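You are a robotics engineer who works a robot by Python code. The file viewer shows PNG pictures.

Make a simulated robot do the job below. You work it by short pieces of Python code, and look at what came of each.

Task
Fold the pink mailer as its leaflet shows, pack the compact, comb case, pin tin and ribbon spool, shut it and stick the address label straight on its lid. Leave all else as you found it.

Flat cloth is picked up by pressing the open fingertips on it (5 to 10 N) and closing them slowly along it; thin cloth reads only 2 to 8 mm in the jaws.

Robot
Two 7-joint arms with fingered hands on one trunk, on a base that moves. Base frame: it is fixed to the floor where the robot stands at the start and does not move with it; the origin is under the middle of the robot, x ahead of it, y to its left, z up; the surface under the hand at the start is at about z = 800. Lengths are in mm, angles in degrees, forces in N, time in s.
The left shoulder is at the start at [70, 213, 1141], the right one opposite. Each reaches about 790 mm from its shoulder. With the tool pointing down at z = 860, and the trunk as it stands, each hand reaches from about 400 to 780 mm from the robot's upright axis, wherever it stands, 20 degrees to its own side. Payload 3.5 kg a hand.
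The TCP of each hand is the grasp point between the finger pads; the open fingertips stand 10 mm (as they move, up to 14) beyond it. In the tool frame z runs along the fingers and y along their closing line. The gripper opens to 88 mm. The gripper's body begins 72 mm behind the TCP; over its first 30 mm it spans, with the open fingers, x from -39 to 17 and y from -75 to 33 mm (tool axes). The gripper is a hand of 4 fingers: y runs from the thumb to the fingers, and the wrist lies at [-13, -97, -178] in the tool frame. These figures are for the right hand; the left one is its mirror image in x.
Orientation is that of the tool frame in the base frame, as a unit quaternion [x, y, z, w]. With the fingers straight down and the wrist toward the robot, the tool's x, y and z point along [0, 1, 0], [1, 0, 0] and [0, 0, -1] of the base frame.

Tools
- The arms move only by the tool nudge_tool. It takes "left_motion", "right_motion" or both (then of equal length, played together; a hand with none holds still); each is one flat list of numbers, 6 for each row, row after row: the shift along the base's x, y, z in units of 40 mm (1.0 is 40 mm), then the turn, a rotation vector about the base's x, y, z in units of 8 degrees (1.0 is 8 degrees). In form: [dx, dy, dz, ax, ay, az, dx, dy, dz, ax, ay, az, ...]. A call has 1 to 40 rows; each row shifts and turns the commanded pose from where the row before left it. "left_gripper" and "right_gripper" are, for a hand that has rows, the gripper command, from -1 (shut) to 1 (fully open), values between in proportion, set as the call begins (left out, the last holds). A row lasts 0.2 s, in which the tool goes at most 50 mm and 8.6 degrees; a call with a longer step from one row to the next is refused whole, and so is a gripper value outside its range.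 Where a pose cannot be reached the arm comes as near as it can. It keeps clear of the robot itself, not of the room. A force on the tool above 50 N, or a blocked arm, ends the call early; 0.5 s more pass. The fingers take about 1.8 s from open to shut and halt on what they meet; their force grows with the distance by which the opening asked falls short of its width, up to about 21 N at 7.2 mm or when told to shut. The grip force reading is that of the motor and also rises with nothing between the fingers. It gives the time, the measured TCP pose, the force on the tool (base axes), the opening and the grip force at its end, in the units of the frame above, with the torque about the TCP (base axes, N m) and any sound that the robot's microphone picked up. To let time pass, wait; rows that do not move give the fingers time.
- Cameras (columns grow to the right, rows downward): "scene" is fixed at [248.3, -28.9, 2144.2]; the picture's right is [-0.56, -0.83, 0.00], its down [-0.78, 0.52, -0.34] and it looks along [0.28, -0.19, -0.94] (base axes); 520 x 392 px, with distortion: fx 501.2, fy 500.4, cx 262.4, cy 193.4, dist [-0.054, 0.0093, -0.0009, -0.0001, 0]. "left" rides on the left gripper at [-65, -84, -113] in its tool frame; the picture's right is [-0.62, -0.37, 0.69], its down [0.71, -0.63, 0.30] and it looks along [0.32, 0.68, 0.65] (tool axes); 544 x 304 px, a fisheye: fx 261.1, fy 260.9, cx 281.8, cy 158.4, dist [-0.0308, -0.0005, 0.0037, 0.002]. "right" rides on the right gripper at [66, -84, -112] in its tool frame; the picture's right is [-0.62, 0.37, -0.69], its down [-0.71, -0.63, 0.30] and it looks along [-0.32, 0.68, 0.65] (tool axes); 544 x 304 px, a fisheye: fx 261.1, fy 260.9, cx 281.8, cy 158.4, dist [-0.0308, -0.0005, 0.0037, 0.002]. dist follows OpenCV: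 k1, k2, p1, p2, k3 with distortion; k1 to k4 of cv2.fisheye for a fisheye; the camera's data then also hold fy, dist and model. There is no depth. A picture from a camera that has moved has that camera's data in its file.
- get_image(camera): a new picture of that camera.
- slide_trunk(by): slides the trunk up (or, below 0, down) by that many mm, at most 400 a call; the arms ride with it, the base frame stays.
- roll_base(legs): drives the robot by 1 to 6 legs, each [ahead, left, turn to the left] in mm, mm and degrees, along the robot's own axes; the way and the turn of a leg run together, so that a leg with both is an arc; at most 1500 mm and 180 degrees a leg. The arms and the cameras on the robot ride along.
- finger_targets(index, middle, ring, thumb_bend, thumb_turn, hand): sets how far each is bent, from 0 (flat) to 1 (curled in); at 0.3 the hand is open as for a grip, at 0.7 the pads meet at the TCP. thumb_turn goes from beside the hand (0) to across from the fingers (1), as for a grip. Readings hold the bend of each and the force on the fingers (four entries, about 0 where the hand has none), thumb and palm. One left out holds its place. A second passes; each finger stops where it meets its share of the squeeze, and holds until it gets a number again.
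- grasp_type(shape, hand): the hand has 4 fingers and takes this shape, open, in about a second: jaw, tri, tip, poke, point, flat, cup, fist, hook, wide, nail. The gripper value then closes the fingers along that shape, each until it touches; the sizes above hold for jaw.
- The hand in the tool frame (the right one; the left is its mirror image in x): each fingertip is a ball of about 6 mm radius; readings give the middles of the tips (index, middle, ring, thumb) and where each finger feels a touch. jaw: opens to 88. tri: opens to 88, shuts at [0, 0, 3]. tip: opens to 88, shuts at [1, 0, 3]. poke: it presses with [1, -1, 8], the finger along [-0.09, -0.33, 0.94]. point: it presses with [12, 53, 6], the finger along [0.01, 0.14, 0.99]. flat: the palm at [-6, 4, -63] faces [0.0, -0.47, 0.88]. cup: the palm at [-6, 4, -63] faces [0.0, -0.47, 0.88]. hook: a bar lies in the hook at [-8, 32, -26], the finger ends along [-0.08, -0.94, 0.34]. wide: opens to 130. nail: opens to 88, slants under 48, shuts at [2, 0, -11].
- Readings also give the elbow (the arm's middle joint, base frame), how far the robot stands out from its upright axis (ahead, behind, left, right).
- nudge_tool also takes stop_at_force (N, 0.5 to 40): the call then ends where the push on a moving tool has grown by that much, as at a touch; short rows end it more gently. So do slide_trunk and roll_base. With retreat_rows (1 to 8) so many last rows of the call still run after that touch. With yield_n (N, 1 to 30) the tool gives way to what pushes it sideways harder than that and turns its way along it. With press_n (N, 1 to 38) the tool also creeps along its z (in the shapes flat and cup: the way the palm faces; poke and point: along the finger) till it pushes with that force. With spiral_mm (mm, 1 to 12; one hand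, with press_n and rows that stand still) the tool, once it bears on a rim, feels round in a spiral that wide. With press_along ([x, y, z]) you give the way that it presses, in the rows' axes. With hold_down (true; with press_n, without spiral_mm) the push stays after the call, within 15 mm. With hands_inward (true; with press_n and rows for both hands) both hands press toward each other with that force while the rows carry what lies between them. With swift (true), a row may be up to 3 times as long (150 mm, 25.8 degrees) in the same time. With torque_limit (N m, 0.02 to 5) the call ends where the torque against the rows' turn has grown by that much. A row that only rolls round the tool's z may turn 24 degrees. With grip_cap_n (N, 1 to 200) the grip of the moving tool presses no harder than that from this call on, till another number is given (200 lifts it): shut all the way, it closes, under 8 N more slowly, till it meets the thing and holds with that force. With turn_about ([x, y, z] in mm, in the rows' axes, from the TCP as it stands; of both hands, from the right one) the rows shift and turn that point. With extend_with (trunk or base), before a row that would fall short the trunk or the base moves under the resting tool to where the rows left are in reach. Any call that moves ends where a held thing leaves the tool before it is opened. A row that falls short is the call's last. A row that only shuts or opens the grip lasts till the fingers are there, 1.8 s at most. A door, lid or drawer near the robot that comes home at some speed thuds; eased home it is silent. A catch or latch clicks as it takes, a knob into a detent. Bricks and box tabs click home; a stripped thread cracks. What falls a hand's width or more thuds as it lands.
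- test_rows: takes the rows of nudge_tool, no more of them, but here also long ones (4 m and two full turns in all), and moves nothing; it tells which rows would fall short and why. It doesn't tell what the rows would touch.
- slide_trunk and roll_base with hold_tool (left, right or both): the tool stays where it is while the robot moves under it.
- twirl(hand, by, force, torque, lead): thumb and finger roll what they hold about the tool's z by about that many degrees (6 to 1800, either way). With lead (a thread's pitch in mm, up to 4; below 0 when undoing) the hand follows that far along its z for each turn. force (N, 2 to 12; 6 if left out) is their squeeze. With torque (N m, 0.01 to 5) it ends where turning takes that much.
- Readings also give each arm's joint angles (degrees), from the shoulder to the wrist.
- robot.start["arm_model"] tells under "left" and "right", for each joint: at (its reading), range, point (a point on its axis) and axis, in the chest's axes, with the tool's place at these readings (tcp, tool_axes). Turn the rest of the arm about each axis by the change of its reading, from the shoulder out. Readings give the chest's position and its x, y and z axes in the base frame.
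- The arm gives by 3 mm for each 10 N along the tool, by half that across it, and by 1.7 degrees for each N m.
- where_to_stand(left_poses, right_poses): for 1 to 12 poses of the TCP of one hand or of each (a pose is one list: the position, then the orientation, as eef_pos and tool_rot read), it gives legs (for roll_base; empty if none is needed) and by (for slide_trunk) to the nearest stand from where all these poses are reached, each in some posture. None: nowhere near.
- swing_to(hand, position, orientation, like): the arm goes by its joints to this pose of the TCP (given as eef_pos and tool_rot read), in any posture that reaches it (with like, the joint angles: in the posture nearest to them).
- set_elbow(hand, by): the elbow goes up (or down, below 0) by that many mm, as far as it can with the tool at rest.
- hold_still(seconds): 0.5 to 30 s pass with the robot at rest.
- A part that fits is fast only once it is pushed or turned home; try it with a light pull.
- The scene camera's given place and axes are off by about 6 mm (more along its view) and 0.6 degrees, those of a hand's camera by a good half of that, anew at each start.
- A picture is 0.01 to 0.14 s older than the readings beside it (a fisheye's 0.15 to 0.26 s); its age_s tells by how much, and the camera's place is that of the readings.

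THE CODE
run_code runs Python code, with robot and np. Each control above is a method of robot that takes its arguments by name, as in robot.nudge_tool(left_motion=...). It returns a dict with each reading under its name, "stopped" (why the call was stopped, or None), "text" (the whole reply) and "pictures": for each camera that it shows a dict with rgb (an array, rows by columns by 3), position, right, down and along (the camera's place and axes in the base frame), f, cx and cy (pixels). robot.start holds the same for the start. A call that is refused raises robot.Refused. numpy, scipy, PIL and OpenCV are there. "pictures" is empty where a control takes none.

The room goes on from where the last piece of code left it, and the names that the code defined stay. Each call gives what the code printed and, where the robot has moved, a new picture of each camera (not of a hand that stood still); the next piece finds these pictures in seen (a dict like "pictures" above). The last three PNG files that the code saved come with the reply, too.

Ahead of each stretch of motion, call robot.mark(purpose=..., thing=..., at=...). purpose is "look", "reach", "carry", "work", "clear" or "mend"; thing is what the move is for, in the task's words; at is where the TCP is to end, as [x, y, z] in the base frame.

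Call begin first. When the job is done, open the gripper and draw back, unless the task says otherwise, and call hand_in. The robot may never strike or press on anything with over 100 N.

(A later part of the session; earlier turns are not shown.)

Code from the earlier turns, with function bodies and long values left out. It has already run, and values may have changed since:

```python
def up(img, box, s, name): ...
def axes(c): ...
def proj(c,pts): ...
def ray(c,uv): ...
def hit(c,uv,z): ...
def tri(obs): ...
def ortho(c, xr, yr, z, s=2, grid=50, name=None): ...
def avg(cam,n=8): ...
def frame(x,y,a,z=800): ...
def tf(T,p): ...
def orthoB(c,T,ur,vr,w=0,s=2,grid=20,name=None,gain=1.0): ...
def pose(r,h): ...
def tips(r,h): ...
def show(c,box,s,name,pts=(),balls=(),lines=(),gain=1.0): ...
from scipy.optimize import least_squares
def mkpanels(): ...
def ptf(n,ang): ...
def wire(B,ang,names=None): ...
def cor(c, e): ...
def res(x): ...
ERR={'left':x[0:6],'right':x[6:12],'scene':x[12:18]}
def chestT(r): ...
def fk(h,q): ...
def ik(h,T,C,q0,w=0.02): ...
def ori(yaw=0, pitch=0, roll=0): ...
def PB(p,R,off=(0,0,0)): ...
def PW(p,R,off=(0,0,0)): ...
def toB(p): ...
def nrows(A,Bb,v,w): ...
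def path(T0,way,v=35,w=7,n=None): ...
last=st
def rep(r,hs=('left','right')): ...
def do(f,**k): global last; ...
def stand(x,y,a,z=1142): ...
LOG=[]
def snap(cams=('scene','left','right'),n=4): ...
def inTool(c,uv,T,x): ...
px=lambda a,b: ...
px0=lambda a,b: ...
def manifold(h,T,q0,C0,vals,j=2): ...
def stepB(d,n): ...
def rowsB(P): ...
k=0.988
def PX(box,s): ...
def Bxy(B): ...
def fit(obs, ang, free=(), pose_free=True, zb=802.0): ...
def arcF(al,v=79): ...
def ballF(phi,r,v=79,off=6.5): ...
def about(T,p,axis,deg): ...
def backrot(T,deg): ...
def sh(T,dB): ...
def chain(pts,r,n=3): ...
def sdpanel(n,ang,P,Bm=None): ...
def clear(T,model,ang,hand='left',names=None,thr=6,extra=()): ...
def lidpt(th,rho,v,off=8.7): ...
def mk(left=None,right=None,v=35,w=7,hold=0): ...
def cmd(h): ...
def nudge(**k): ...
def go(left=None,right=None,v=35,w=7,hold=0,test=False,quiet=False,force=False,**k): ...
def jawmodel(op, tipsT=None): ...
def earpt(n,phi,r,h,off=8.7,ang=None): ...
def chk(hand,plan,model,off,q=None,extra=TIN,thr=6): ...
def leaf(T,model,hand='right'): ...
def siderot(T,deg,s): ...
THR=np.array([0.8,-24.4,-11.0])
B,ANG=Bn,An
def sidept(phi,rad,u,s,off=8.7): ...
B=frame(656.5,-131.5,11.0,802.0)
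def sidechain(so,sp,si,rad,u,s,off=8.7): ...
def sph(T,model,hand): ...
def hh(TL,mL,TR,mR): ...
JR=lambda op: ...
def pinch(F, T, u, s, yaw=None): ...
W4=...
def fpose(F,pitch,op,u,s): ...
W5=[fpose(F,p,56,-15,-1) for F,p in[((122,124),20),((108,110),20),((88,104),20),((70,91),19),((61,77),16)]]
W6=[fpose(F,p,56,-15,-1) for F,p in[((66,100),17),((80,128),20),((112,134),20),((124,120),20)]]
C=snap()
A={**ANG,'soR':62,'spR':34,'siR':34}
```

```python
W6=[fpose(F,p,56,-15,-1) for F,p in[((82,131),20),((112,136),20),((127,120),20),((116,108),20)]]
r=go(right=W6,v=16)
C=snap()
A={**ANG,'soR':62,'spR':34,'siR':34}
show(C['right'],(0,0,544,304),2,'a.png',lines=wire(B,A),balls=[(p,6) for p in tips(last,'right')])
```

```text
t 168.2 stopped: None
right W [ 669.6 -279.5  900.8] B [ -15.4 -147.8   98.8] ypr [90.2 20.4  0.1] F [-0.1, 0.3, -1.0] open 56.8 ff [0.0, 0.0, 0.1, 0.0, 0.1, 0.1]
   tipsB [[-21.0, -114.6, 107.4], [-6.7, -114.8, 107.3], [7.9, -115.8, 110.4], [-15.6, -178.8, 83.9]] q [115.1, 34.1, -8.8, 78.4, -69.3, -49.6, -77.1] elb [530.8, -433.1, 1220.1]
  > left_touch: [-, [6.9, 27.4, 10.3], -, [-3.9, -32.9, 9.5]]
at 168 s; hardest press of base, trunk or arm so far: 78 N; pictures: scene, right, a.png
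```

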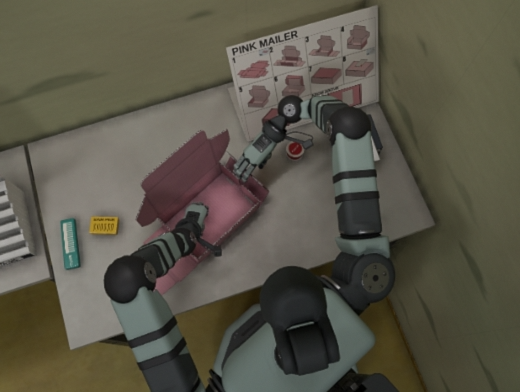

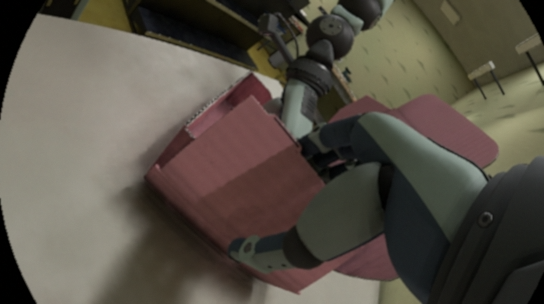

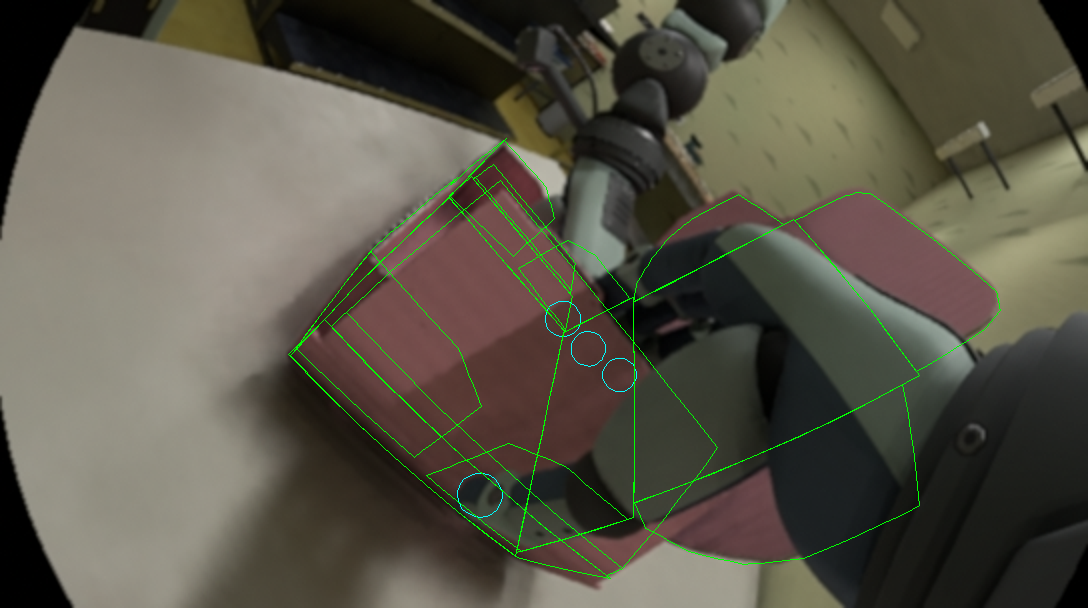

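```python
c=C['right']
show(c,(130,60,350,304),4,'a.png',gain=1.4)
show(C['scene'],(190,130,310,240),8,'b.png',gain=1.4,lines=wire(B,A,['soR','siR']))
show(C['left'],(100,0,400,150),3,'c.png',lines=wire(B,A))
```

```text
at 168 s; hardest press of base, trunk or arm so far: 78 N; pictures: a.png, b.png, c.png
```

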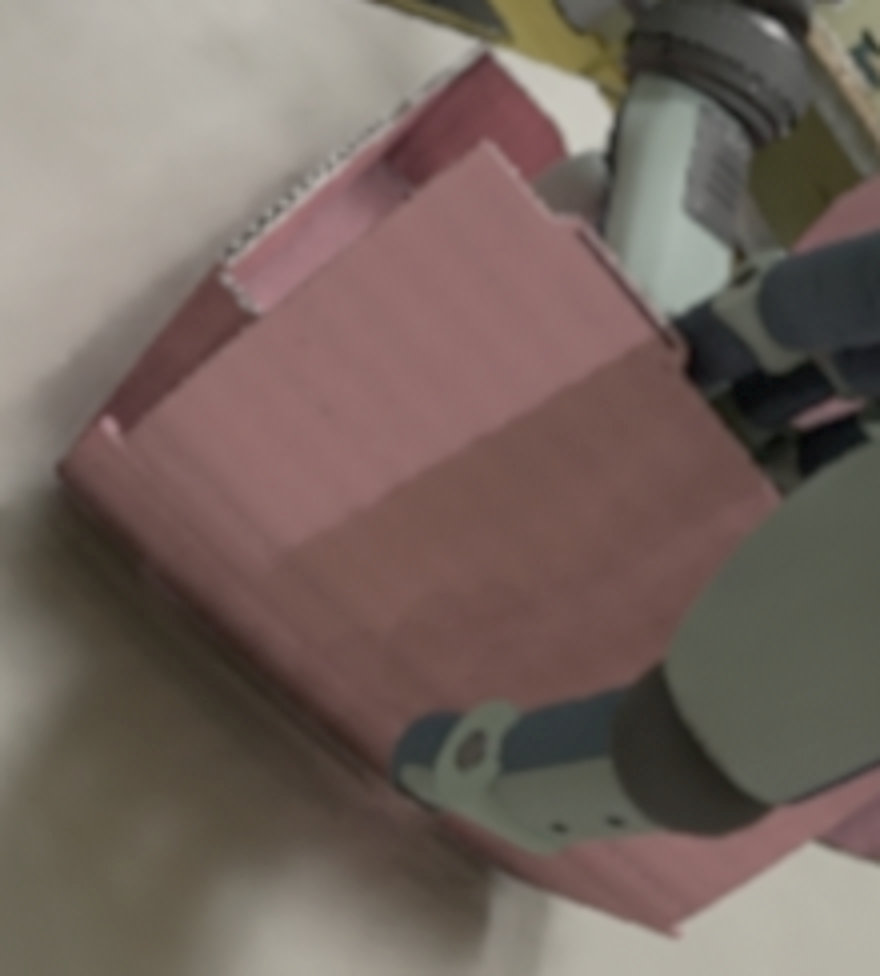

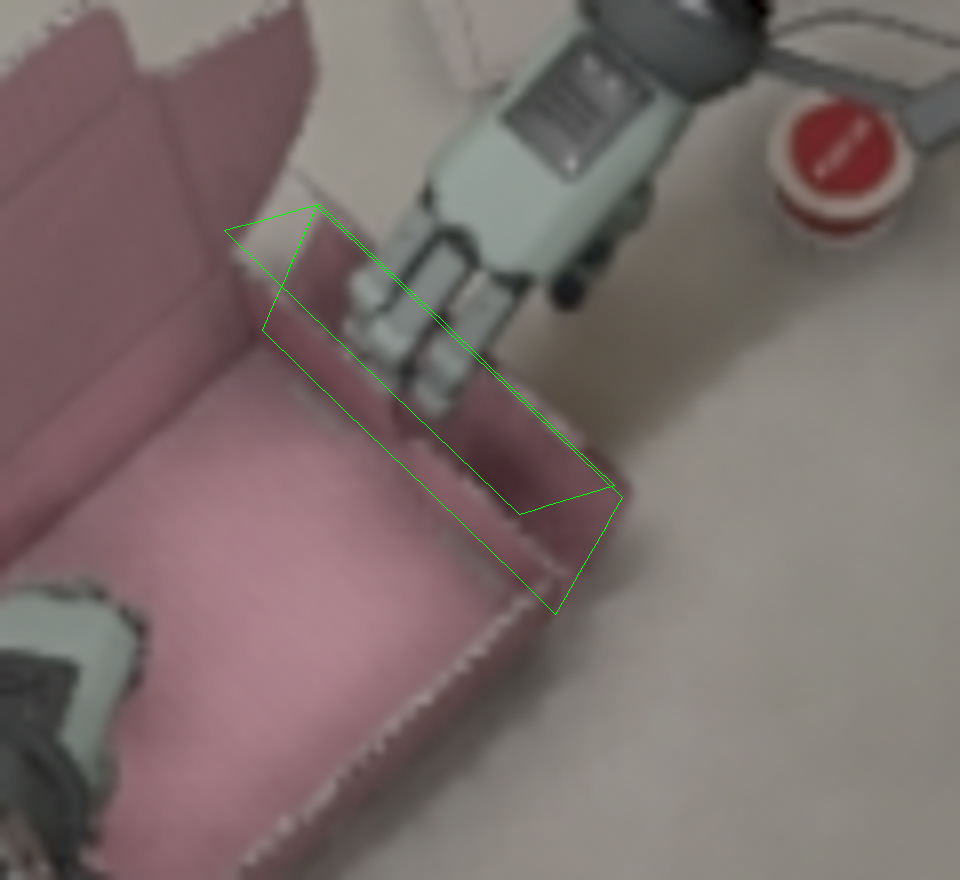

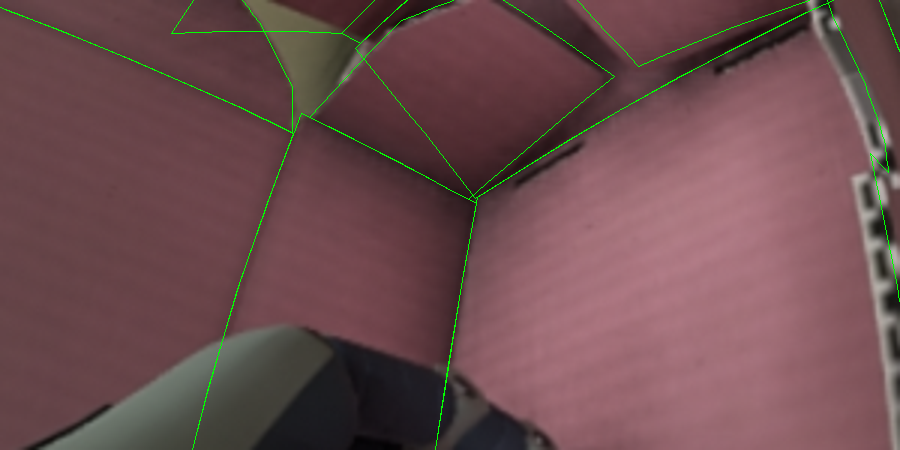

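```python
P=PX((130,60,350,304),4);c=C['right'];Ps=PX((190,130,310,240),8)
obs=[(c,P(487,142),'siR',(-70.5,-259.5)),(c,P(106,420),'soR',(-76,-186)),(c,P(680,935),'soR',(76,-186)),(c,P(780,495),'siR',((-20,-259.5),(20,-259.5))),(C['scene'],Ps(632,490),'soR',(-76,-186))]
def fitside(obs,S,a0):
    def f(x):
        a={**ANG,'so'+S:x[0],'sp'+S:x[1],'si'+S:x[1]};r=[]
        for c,uv,n,p in obs:
            T=B@ptf(n,a);p=np.array(p,float)*k
            if p.ndim==1: r+=list(proj(c,tf(T,[*p,-0.5]))-uv)
            else:
                A_,Bq=tf(T,[*p[0],-.5])-c['position'],tf(T,[*p[1],-.5])-c['position'];nn=np.cross(A_,Bq);r.append(ray(c,uv)@nn/np.linalg.norm(nn)*c['f'])
        return r
    s=least_squares(f,a0);print(s.x.round(1),np.round(s.fun,1));return {'so'+S:s.x[0],'sp'+S:s.x[1],'si'+S:s.x[1]}
a=fitside(obs,'R',[60,25])
st=(a['soR'],a['spR'],a['siR'])
for rad in(0,30,45,65,68): print(rad,sidechain(*st,rad,0,-1,1.35).round(1),sidechain(*st,rad,0,-1).round(1))
```

```text
[58.9 18.8] [-0.6 -0.8  0.2  0.5  2.3  0.8 -0.3 -0.1  0. ]
0 [   0.  -153.9   67.3] [   0.  -161.2   68.1]
30 [   0.  -150.4   97.1] [   0.  -157.8   97.9]
45 [   0.  -148.7  112. ] [   0.  -156.   112.8]
65 [   0.  -146.5  131.8] [   0.  -153.8  132.7]
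68 [   0.  -146.1  134.8] [   0.  -153.4  135.7]
at 168 s; hardest press of base, trunk or arm so far: 78 N; pictures: none, as the robot has not moved
```

```python
ANG.update(soR=59,spR=19,siR=19)
pl=[((120,130),20),((132,149),20),((160,149),20),((170,134),20),((164,118),20)]
pl2=[((130,120),20),((100,116),20),((80,107),20),((67,93),19),((61,77),16)]
W6=[fpose(F,p,56,-15,-1) for F,p in pl];W7=[fpose(F,p,56,-15,-1) for F,p in pl2]
q=np.array(last['right_joint angles'])
for T in W6:
    q,e,pp=ik('right',T,chestT(last),q);print(q.round(),round(e,1),leaf(T,jawmodel(56),'right'),clear(T,jawmodel(56),ANG,'right',thr=8))
robot.mark(purpose='mend',thing='right inner wall of the pink mailer',at=W6[-1][:3,3].round().tolist())
r=go(right=W6,v=18)
C=snap(('right',))
show(C['right'],(0,0,544,304),2,'a.png',lines=wire(B,ANG),balls=[(p,6) for p in tips(last,'right')])
```

```text
[118.  35.  -9.  78. -70. -52. -74.] 0.0 (129, 'wrist') []
[121.  37.  -8.  77. -70. -55. -72.] 0.0 (134, 'wrist') []
[118.  43.  -3.  71. -71. -62. -69.] 0.0 (123, 'wrist') []
[114.  44.   0.  67. -70. -64. -70.] 0.0 (112, 'wrist') []
[112.  43.  -1.  68. -70. -62. -72.] 0.0 (106, 'wrist') []
t 169.8 stopped: None
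right W [ 680.3 -328.2  909.8] B [ -14.2 -197.6  107.8] ypr [90.  19.9 -0.1] F [0.5, -0.1, -0.7] open 56.8 ff [0.0, 0.0, 0.0, 0.0, 0.0, 0.0]
   tipsB [[-19.6, -164.4, 116.1], [-5.3, -164.6, 116.1], [9.2, -165.7, 119.2], [-14.5, -228.8, 93.1]] q [113.8, 43.3, -1.3, 69.9, -67.7, -61.7, -73.7] elb [511.5, -471.2, 1197.6]
  > left_touch: [-, [6.7, 28.3, 9.9], -, [-3.0, -31.0, 8.4]]
at 170 s; hardest press of base, trunk or arm so far: 78 N; pictures: scene, right, a.png
```

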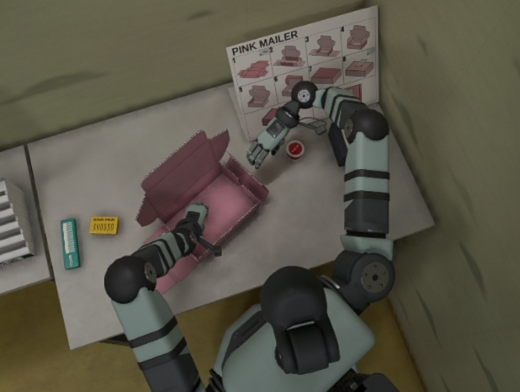

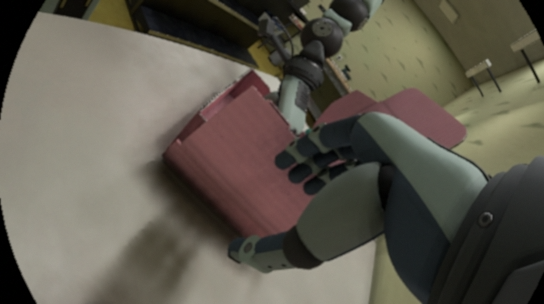

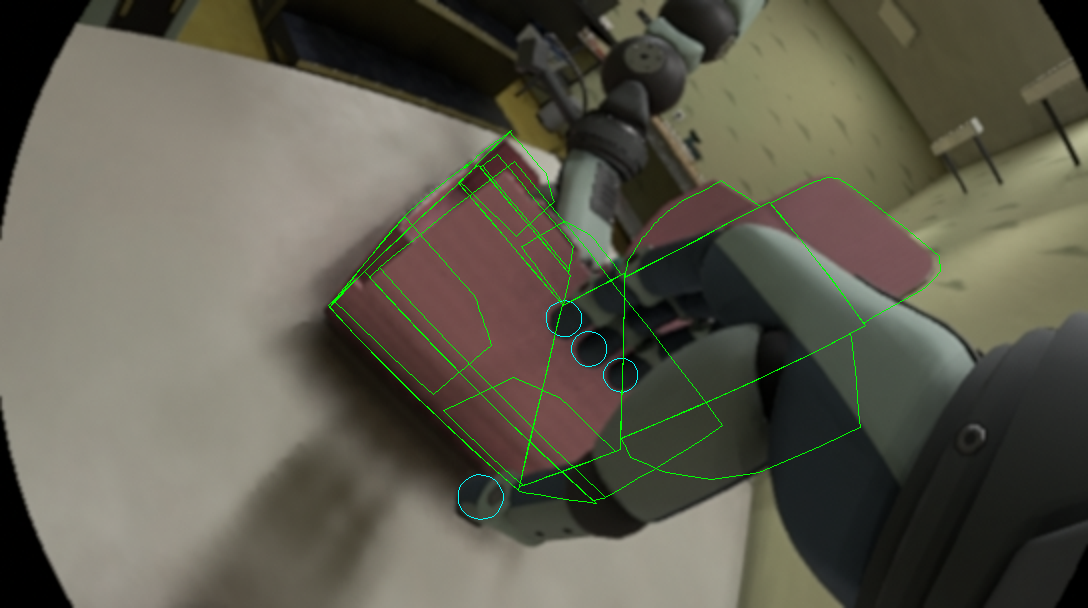

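```python
robot.mark(purpose='work',thing='right side wall of the pink mailer',at=W7[-1][:3,3].round().tolist())
r=go(right=W7,v=14)
C=snap(('right','left'))
A={**ANG,'soR':90,'spR':46,'siR':46}
show(C['right'],(0,0,544,304),2,'a.png',lines=wire(B,A),balls=[(p,6) for p in tips(last,'right')])
show(C['left'],(100,0,400,150),3,'b.png',lines=wire(B,A))
```

```text
t 172.1 stopped: None
right W [ 657.5 -227.9  869.7] B [-17.4 -94.8  67.7] ypr [89.9 16.4  0.2] F [0.3, 0.0, 0.9] open 57.4 ff [0.1, 1.3, 0.1, 0.0, 0.1, 0.0]
   tipsB [[-22.9, -61.1, 74.0], [-8.6, -61.3, 73.9], [6.1, -62.3, 77.0], [-17.8, -126.8, 54.9]] q [116.4, 24.1, -10.4, 89.0, -60.7, -37.8, -84.8] elb [546.0, -385.8, 1233.3]
  > left_touch: [[-7.9, 29.4, 10.5], [6.6, 27.5, 9.2], -, [-4.4, -31.7, 10.1]]
  > right_touch: [-, [-8.8, 34.7, 10.3], -, -]
at 172 s; hardest press of base, trunk or arm so far: 78 N; pictures: scene, right, a.png, b.png
```

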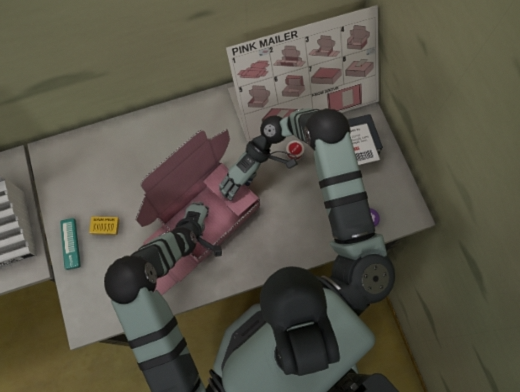

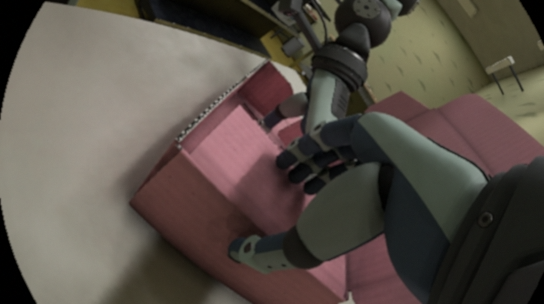

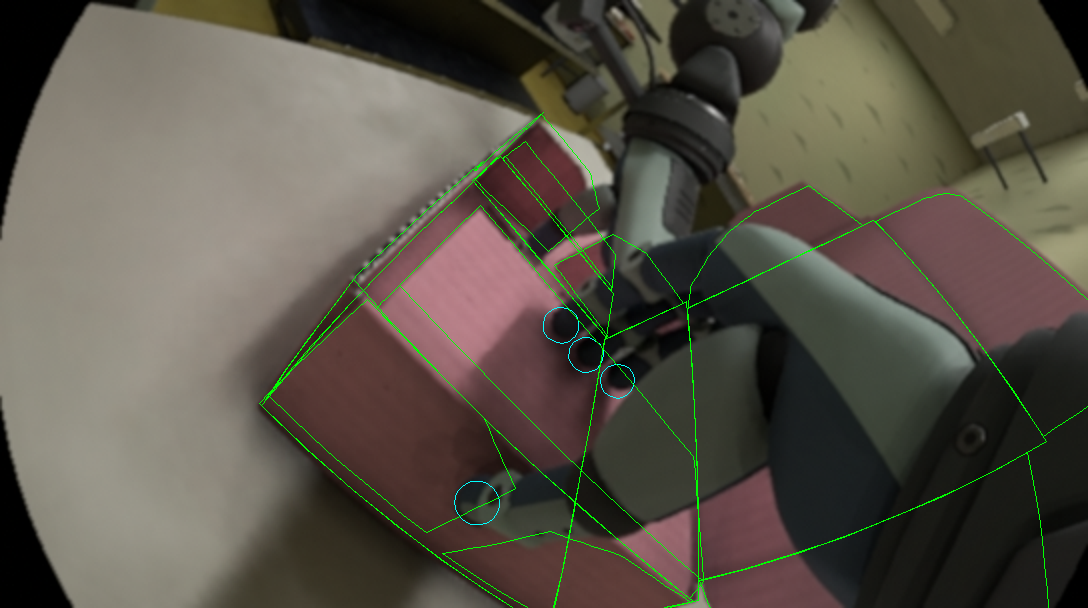

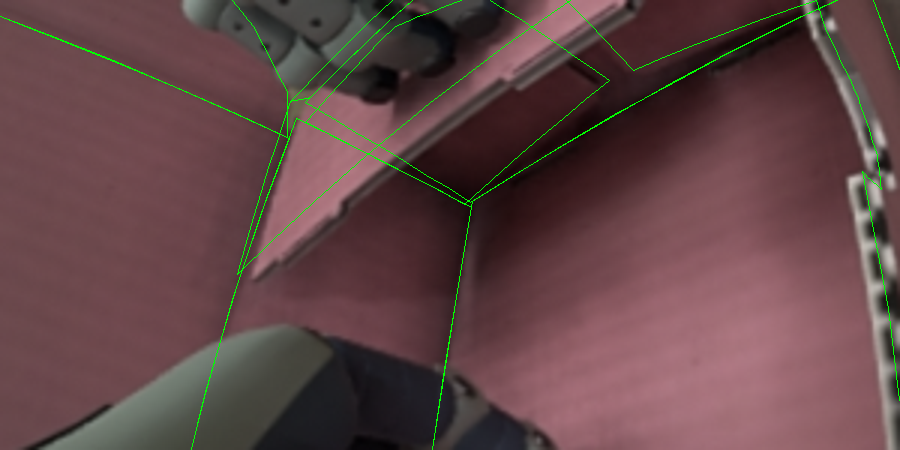

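```python
W8=[pinch((68,70),(124,56),-15,-1)[0],pinch((68,56),(124,50),-15,-1)[0],pinch((69,42),(125,42),-15,-1)[0]]
robot.mark(purpose='work',thing='right inner wall of the pink mailer',at=W8[-1][:3,3].round().tolist())
r=go(right=W8,v=8,w=4,right_gripper=2*44/88-1)
C=snap(('right','left'))
A={**ANG,'soR':90,'spR':68,'siR':68}
show(C['right'],(0,0,544,304),2,'a.png',lines=wire(B,A),balls=[(p,6) for p in tips(last,'right')])
show(C['left'],(100,0,400,150),3,'b.png',lines=wire(B,A))
```

```text
t 173.6 stopped: None
right W [ 662.8 -229.2  849.4] B [-12.5 -97.1  47.4] ypr [89.9 -0.5 -0.1] F [1.1, -1.8, 4.4] open 38.0 ff [0.5, 0.2, 1.9, 0.0, 2.5, 0.1]
   tipsB [[-16.9, -73.5, 44.6], [-3.4, -73.5, 45.1], [10.8, -75.8, 46.8], [-12.5, -122.3, 45.7]] q [120.4, 10.3, -15.5, 94.9, -50.1, -29.1, -86.6] elb [547.6, -323.2, 1261.9]
  > left_touch: [-, [7.1, 27.5, 9.7], -, [-4.1, -32.4, 9.6]]
  > right_touch: [[5.2, 20.1, 7.2], -, [-26.8, 20.0, 5.7], [-0.1, -20.2, 1.8]]
at 174 s; hardest press of base, trunk or arm so far: 78 N; pictures: scene, right, a.png, b.png
```

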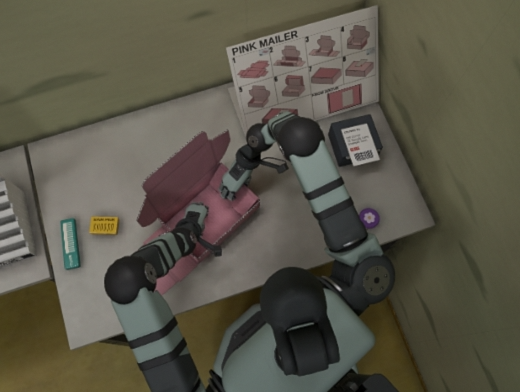

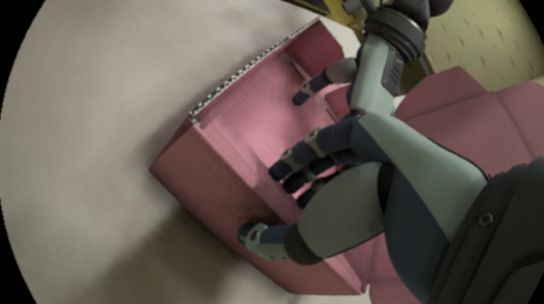

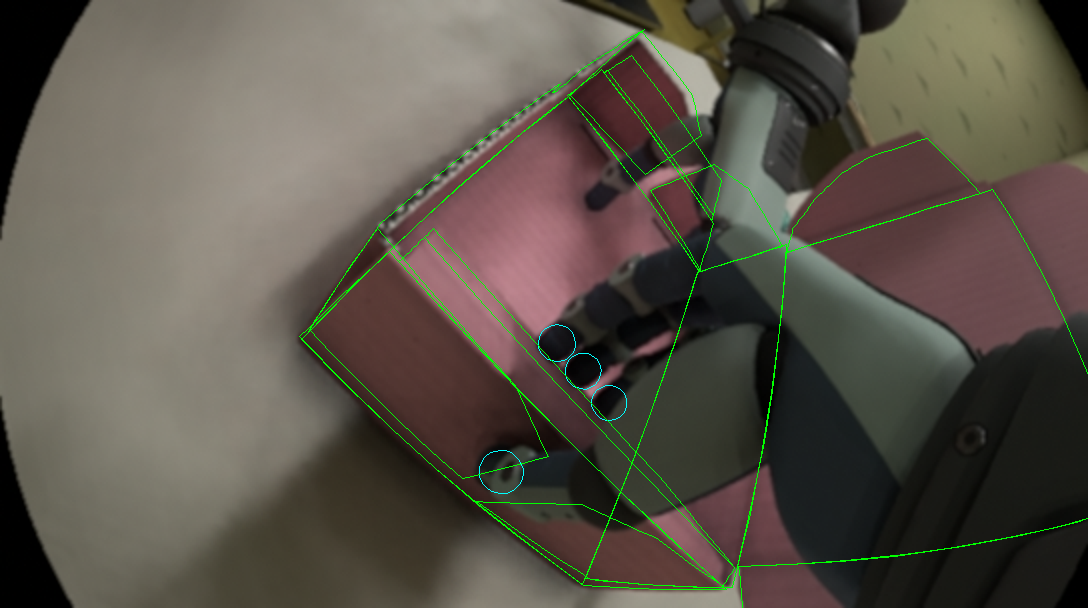

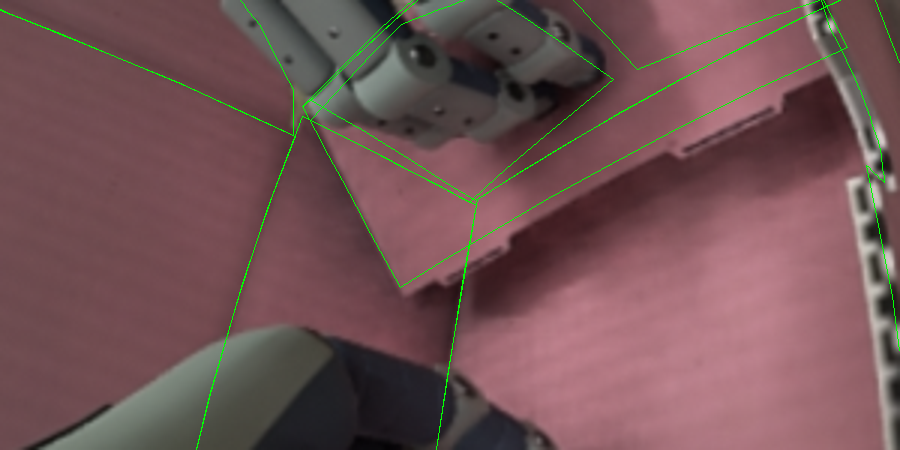

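```python
W9=[pinch((84,32),(124,33),-13,-1)[0],pinch((98,26),(123,26),-13,-1)[0]]
robot.mark(purpose='work',thing='right inner wall of the pink mailer',at=W9[-1][:3,3].round().tolist())
r=go(right=W9,v=7,w=4,hold=2,right_gripper=2*9/88-1)
print(r['text'][-600:])
C=snap(('right','left'))
A={**ANG,'soR':90,'spR':90,'siR':90}
show(C['right'],(0,0,544,304),2,'a.png',lines=wire(B,A),balls=[(p,6) for p in tips(last,'right')])
show(C['left'],(150,0,400,120),4,'b.png',gain=1.3)
```

```text
t 175.2 stopped: None
right W [ 665.4 -240.5  838.5] B [ -12.1 -108.7   36.5] ypr [90.4 -0.3 -0.5] F [-2.1, -1.8, 18.7] open 22.0 ff [11.3, 4.9, 1.8, 0.1, 17.6, 0.1]
   tipsB [[-17.0, -95.0, 34.4], [-3.5, -93.4, 34.1], [10.8, -93.6, 37.0], [-12.5, -121.3, 36.8]] q [118.0, 12.0, -15.8, 91.9, -50.8, -30.1, -87.7] elb [554.0, -325.0, 1252.2]
  > left_mean force: [0.04, 0.6, 27.34]
  > left_touch: [-, [6.1, 28.0, 10.5], -, [-3.6, -31.7, 8.9]]
  > right_mean force: [-2.76, -2.1, 18.07]
  > right_touch: [[5.8, 10.8, 3.6], [-9.1, 12.1, 4.5], [-23.5, 10.8, 0.6], [1.3, -8.7, 0.2]]
 [0.5, -12.6, -0.2]]
right_touch: [[5.8, 10.8, 3.6], [-9.1, 12.1, 4.5], [-23.5, 10.8, 0.6], [1.3, -8.7, 0.2]]
right_joint angles: [118.0, 12.0, -15.8, 91.9, -50.8, -30.1, -87.7]
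right_elbow: [554.0, -325.0, 1252.2]
right joints allow a turn about the tool's z of: [320.0, -110.0]
trunk travel left (down, up): [-706.0, 134.0]
robot x, y, heading: [180.2, -90.9, 7.7]
stands out: [519.0, 265.0, 276.0, 401.0]
chest position: [180.9, -94.8, 1141.4]
chest axes: [[0.991, 0.1342, 0.0019], [-0.1342, 0.991, 0.0001], [-0.0019, -0.0003, 1.0]]
hardest press of base, trunk or arm so far: 78 N
stops so far: 1
at 175 s; hardest press of base, trunk or arm so far: 78 N; pictures: scene, right, a.png, b.png
```

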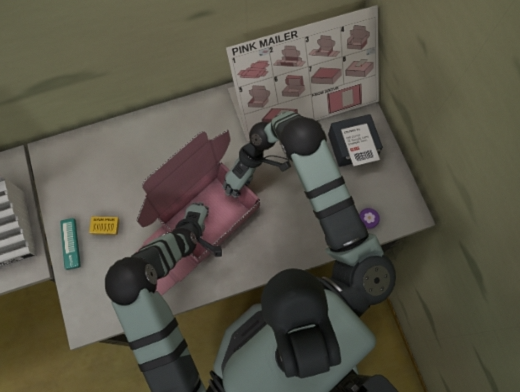

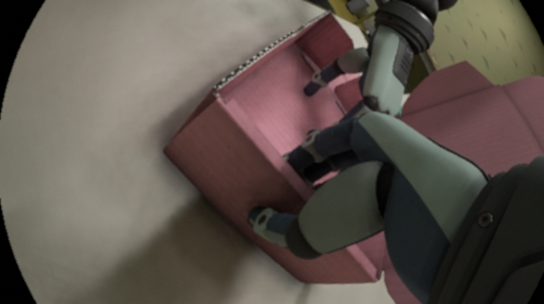

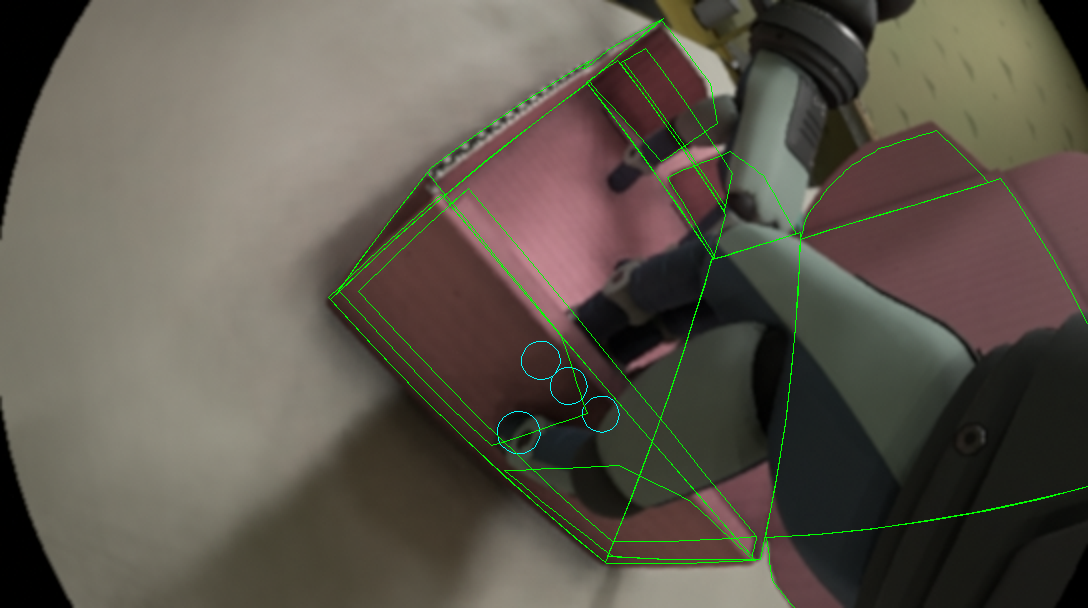

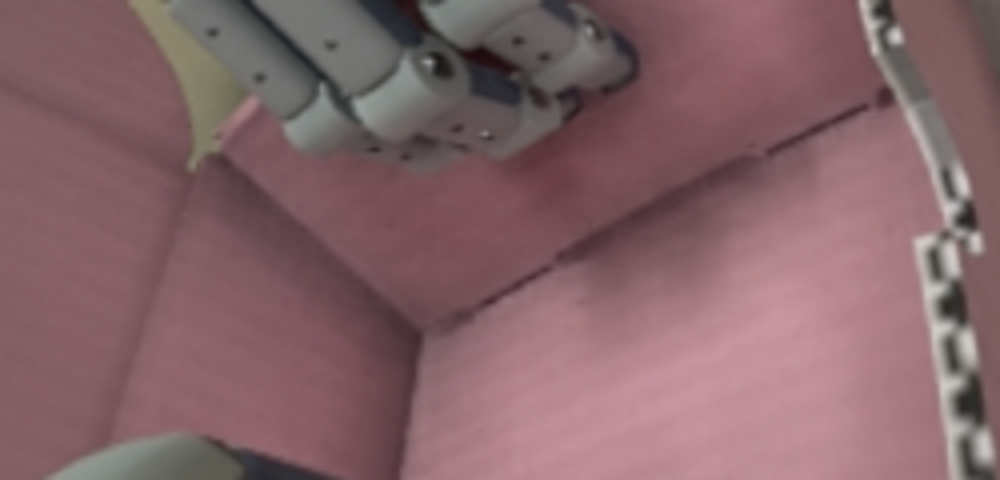

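```python
P=PX((150,0,400,120),4);c=C['left']
for p in[(765,153),(868,104),(482,305),(553,266),(425,333),(655,208)]: print(p,toB(hit(c,P(*p),803)).round(1))
print(r['text'])
# earlier picture with the slots in view
old=[x for x in LOG if x[0]=='left'][-4][1];co=cor(old,ERR['left'])
P3=PX((100,0,400,150),3)
for p in[(517,186),(581,145),(716,72),(806,28)]: print('slot',toB(hit(co,P3(*p),803)).round(1))
show(co,(150,0,400,120),4,'a.png',gain=1.3)
```

```text
(765, 153) [-28.5 -89.8   1. ]
(868, 104) [-51.5 -89.8   1. ]
(482, 305) [ 48.8 -89.5   1. ]
(553, 266) [ 26.4 -89.2   1. ]
(425, 333) [ 69.3 -91.4   1. ]
(655, 208) [ -1.7 -90.    1. ]
clock: 175.2
left_eef_pos: [647.8, -100.0, 812.9]
left_tool_rot: [0.913, 0.409, 0.004, 0.003]
left_ft_force: [-0.3, 1.0, 26.7]
left_mean force: [0.04, 0.6, 27.34]
left_still pressing with: 28
left_moment: [0.24, 0.35, 0.02]
left_gripper_width: 44.3
left_grip_force: 0.1
left_shape: jaw
left_bend: [0.5, 0.49, 0.5, 0.5, 1.0]
left_finger forces: [0.0, 7.3, 0.0, 0.0, 20.2, 0.0]
left_fingertips: [[-4.4, 27.6, 3.0], [8.8, 29.1, 3.0], [23.2, 29.0, -0.3], [-0.2, -29.6, 2.6]]
left_touch: [-, [6.1, 28.0, 10.5], -, [-3.6, -31.7, 8.9]]
left_joint angles: [117.3, -12.4, 26.3, 101.1, -0.7, 16.2, -31.7]
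left_elbow: [494.3, 87.6, 1248.7]
right_eef_pos: [665.4, -240.5, 838.5]
right_tool_rot: [-0.099, 0.995, -0.002, 0.005]
right_ft_force: [-2.1, -1.8, 18.7]
right_mean force: [-2.76, -2.1, 18.07]
right_moment: [0.09, 0.08, 0.06]
right_gripper_width: 22.0
right_grip_force: 20.9
right_shape: jaw
right_bend: [0.64, 0.63, 0.63, 0.6, 1.0]
right_finger forces: [11.3, 4.9, 1.8, 0.1, 17.6, 0.1]
right_fingertips: [[4.9, 13.7, 2.0], [-8.6, 15.3, 2.4], [-23.0, 14.9, -0.4], [0.5, -12.6, -0.2]]
right_touch: [[5.8, 10.8, 3.6], [-9.1, 12.1, 4.5], [-23.5, 10.8, 0.6], [1.3, -8.7, 0.2]]
right_joint angles: [118.0, 12.0, -15.8, 91.9, -50.8, -30.1, -87.7]
right_elbow: [554.0, -325.0, 1252.2]
right joints allow a turn about the tool's z of: [320.0, -110.0]
trunk travel left (down, up): [-706.0, 134.0]
robot x, y, heading: [180.2, -90.9, 7.7]
stands out: [519.0, 265.0, 276.0, 401.0]
chest position: [180.9, -94.8, 1141.4]
chest axes: [[0.991, 0.1342, 0.0019], [-0.1342, 0.991, 0.0001], [-0.0019, -0.0003, 1.0]]
hardest press of base, trunk or arm so far: 78 N
stops so far: 1
slot [  53.  -108.2    1. ]
slot [  25.5 -109.6    1. ]
slot [ -23.8 -109.2    1. ]
slot [ -52.5 -109.     1. ]
at 175 s; hardest press of base, trunk or arm so far: 78 N; pictures: a.png
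```

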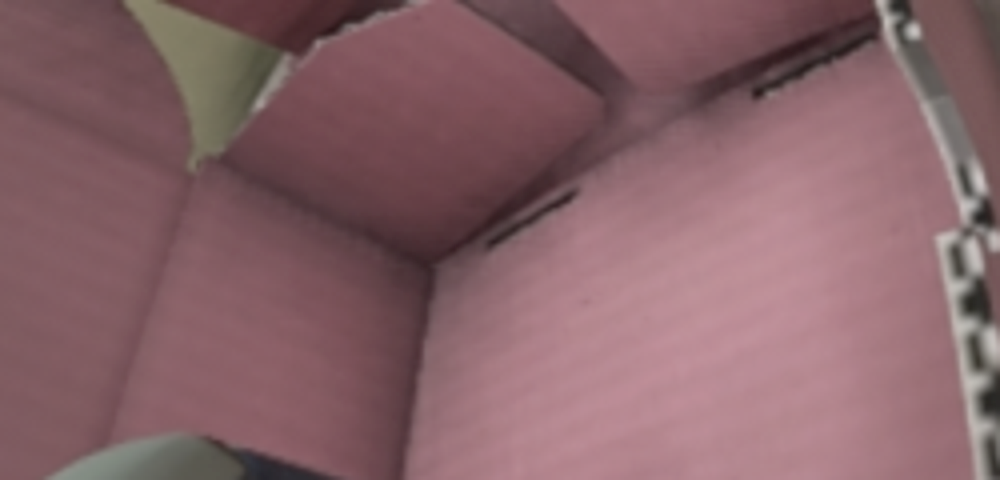

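```python
r=nudge(right_motion=stepB((0,-2,10),3)+[0]*12,right_gripper=-1);rep(r,('right',))
print([l for l in r['text'].split('\n') if 'sound' in l.lower() or 'click' in l.lower()])
C=snap(('left',))
show(C['left'],(150,0,400,120),4,'b.png',gain=1.3)
```

```text
t 176.3 stopped: None
right W [ 667.2 -242.6  841.3] B [ -10.7 -111.1   39.3] ypr [90.2 -0.3 -0.2] F [-1.3, 0.3, 0.3] open 18.2 ff [8.9, 5.1, 1.3, 0.1, 15.9, 0.0]
   tipsB [[-16.9, -97.1, 36.6], [-1.5, -96.4, 36.1], [12.2, -96.1, 39.7], [-11.6, -121.9, 38.4]] q [118.7, 12.0, -16.1, 92.5, -50.8, -30.6, -87.6] elb [550.7, -329.9, 1249.8]
  > left_mean force: [-0.48, -0.47, 28.91]
  > left_touch: [-, [6.9, 27.5, 9.9], -, [-3.9, -32.9, 9.6]]
  > right_mean force: [-1.06, -0.13, 0.26]
  > right_touch: [[6.2, 11.1, 3.2], [-8.1, 10.7, 3.8], [-23.2, 10.4, 1.1], [1.1, -6.6, 1.0]]
[]
at 177 s; hardest press of base, trunk or arm so far: 78 N; pictures: scene, right, b.png
```

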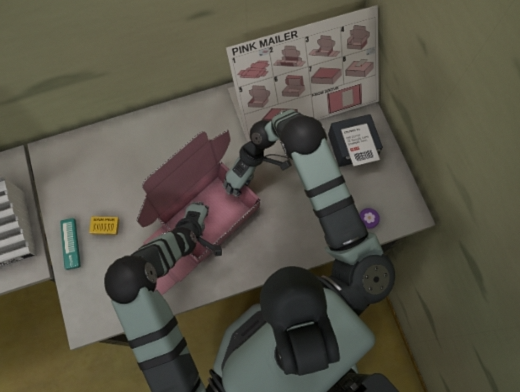

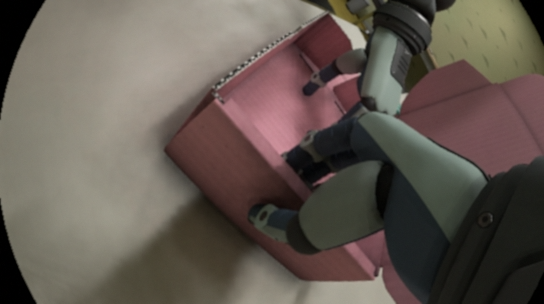

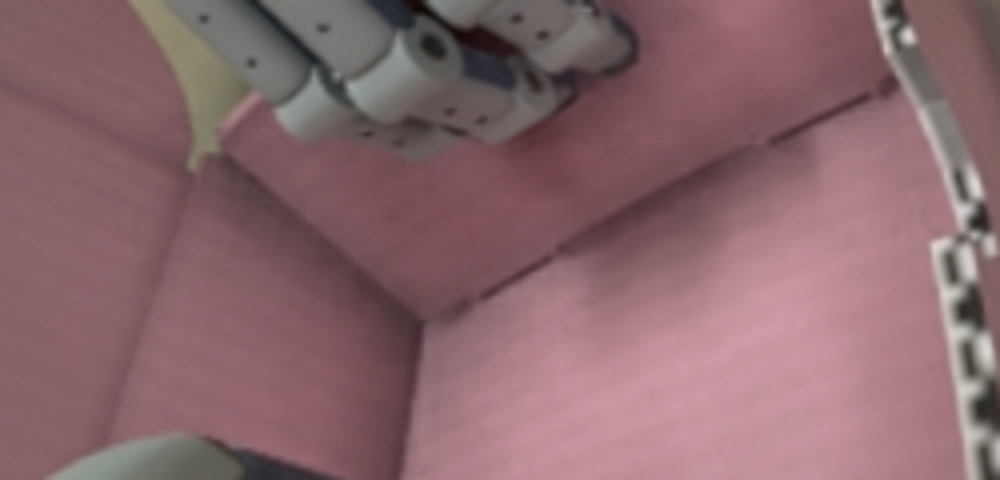

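```python
C=snap(('right','left'),8)
show(C['right'],(195,65,275,135),12,'a.png',gain=1.3)
show(C['right'],(340,235,410,295),12,'b.png',gain=1.3)
show(C['left'],(185,10,245,60),14,'c.png',gain=1.3)
P=PX((150,0,400,120),4);c=C['left']
for p in[(768,145),(872,94),(482,298),(556,258)]: print(p,toB(hit(c,P(*p),803)).round(1))
```

```text
(768, 145) [-26.4 -93.8   1. ]
(872, 94) [-50.1 -94.1   1. ]
(482, 298) [ 53.2 -94.2   1. ]
(556, 258) [ 29.4 -93.4   1. ]
at 179 s; hardest press of base, trunk or arm so far: 78 N; pictures: a.png, b.png, c.png
```

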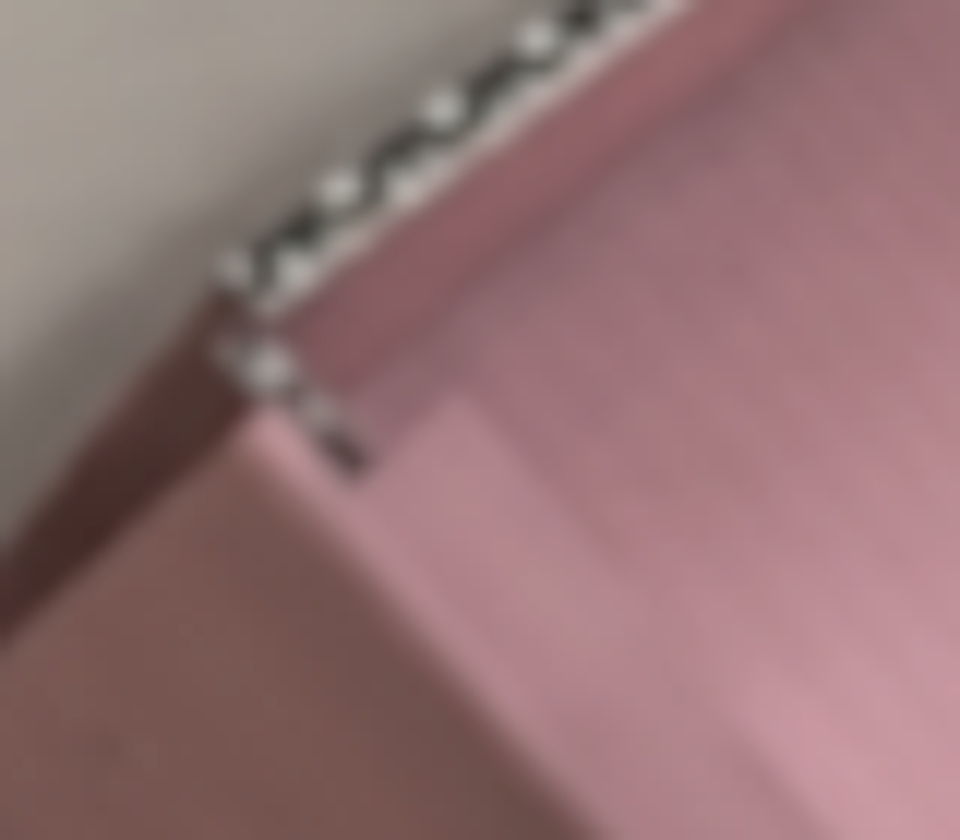

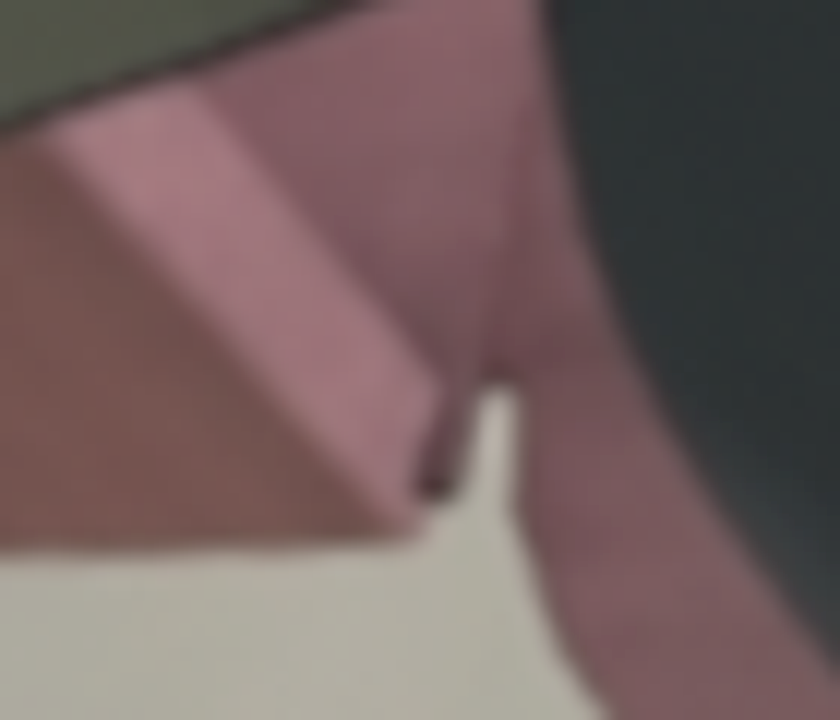

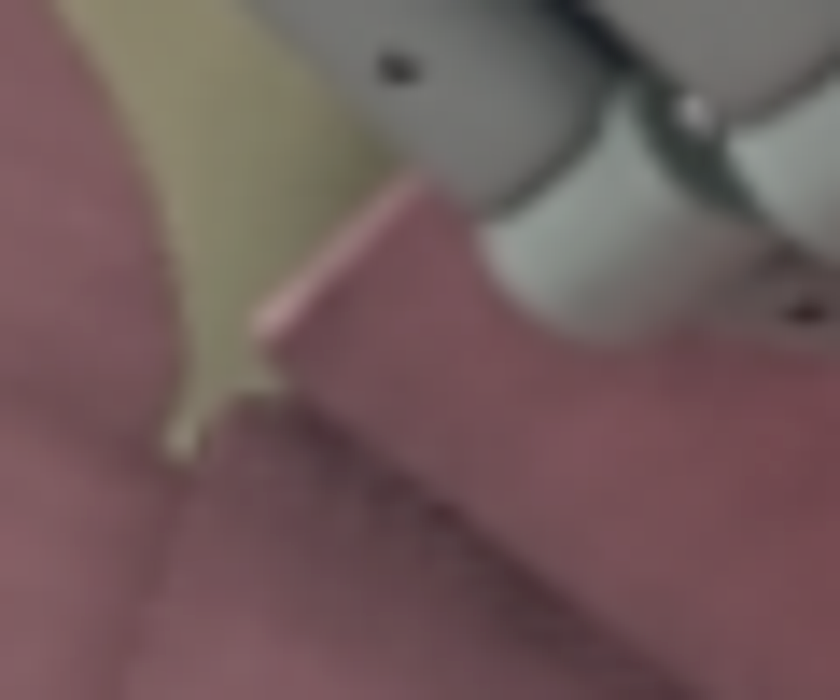

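```python
Ta=PB((-11,-107,36),ori(90,-1,0));Tb=PB((-11,-106.5,17),ori(90,-4,0));Tc=PB((-11,-112,17),ori(90,-4,0))
A={**ANG,'soR':90,'spR':80,'siR':88}
print(clear(Tb,jawmodel(28),A,'right',thr=6))
robot.mark(purpose='work',thing='right inner wall of the pink mailer',at=Tc[:3,3].round().tolist())
r=go(right=[Ta,Tb],v=6,right_gripper=2*28/88-1)
r=go(right=Tc,v=3,hold=3,right_gripper=-1)
print([l for l in r['text'].split('\n') if 'sound' in l.lower() or 'click' in l.lower()])
C=snap(('left',))
show(C['left'],(150,0,400,120),4,'b.png',gain=1.3)
```

```text
['index/base:6i', 'index/siR:-1o', 'middle/base:6i', 'middle/siR:-1o', 'ring/siR:0o', 'thumb/feR:-0o', 'thumb/soR:-2o', 'thumb/spR:-1o']
t 180.9 stopped: None
right W [ 665.1 -239.   819.8] B [ -12.1 -107.2   17.8] ypr [90.  -3.8 -0.1] F [-0.1, 0.9, 0.2] open 31.8 ff [0.1, 0.7, 0.0, 0.0, 0.1, 0.0]
   tipsB [[-16.9, -85.1, 13.2], [-2.4, -85.9, 12.7], [10.8, -87.2, 16.1], [-12.4, -128.1, 17.0]] q [116.5, 8.9, -15.9, 93.0, -47.8, -26.6, -87.9] elb [554.9, -311.9, 1244.1]
  > left_touch: [-, [7.4, 28.0, 10.0], -, [-3.4, -32.9, 10.0]]
  > right_touch: [-, [-10.0, 16.0, 5.0], -, -]
t 182.4 stopped: None
right W [ 667.6 -246.9  817.7] B [ -11.1 -115.4   15.7] ypr [89.9 -4.3  0.4] F [-0.1, -4.1, 0.0] open 18.6 ff [7.0, 2.1, 0.7, 0.0, 14.0, 0.0]
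   tipsB [[-16.0, -100.9, 12.8], [-1.4, -99.4, 12.8], [11.3, -99.0, 15.1], [-12.1, -121.6, 15.1]] q [116.0, 9.4, -16.2, 91.6, -47.7, -27.8, -87.6] elb [557.2, -316.1, 1245.8]
  > left_mean force: [0.21, -0.59, 29.18]
  > left_touch: [-, [6.9, 28.5, 9.5], -, [-2.6, -33.8, 9.7]]
  > right_mean force: [-1.06, 0.88, 0.03]
  > right_touch: [[5.4, 12.4, 3.3], [-9.2, 11.9, 2.9], [-23.0, 11.6, -0.1], [0.4, -3.1, 1.1]]
[]
at 183 s; hardest press of base, trunk or arm so far: 78 N; pictures: scene, right, b.png
```

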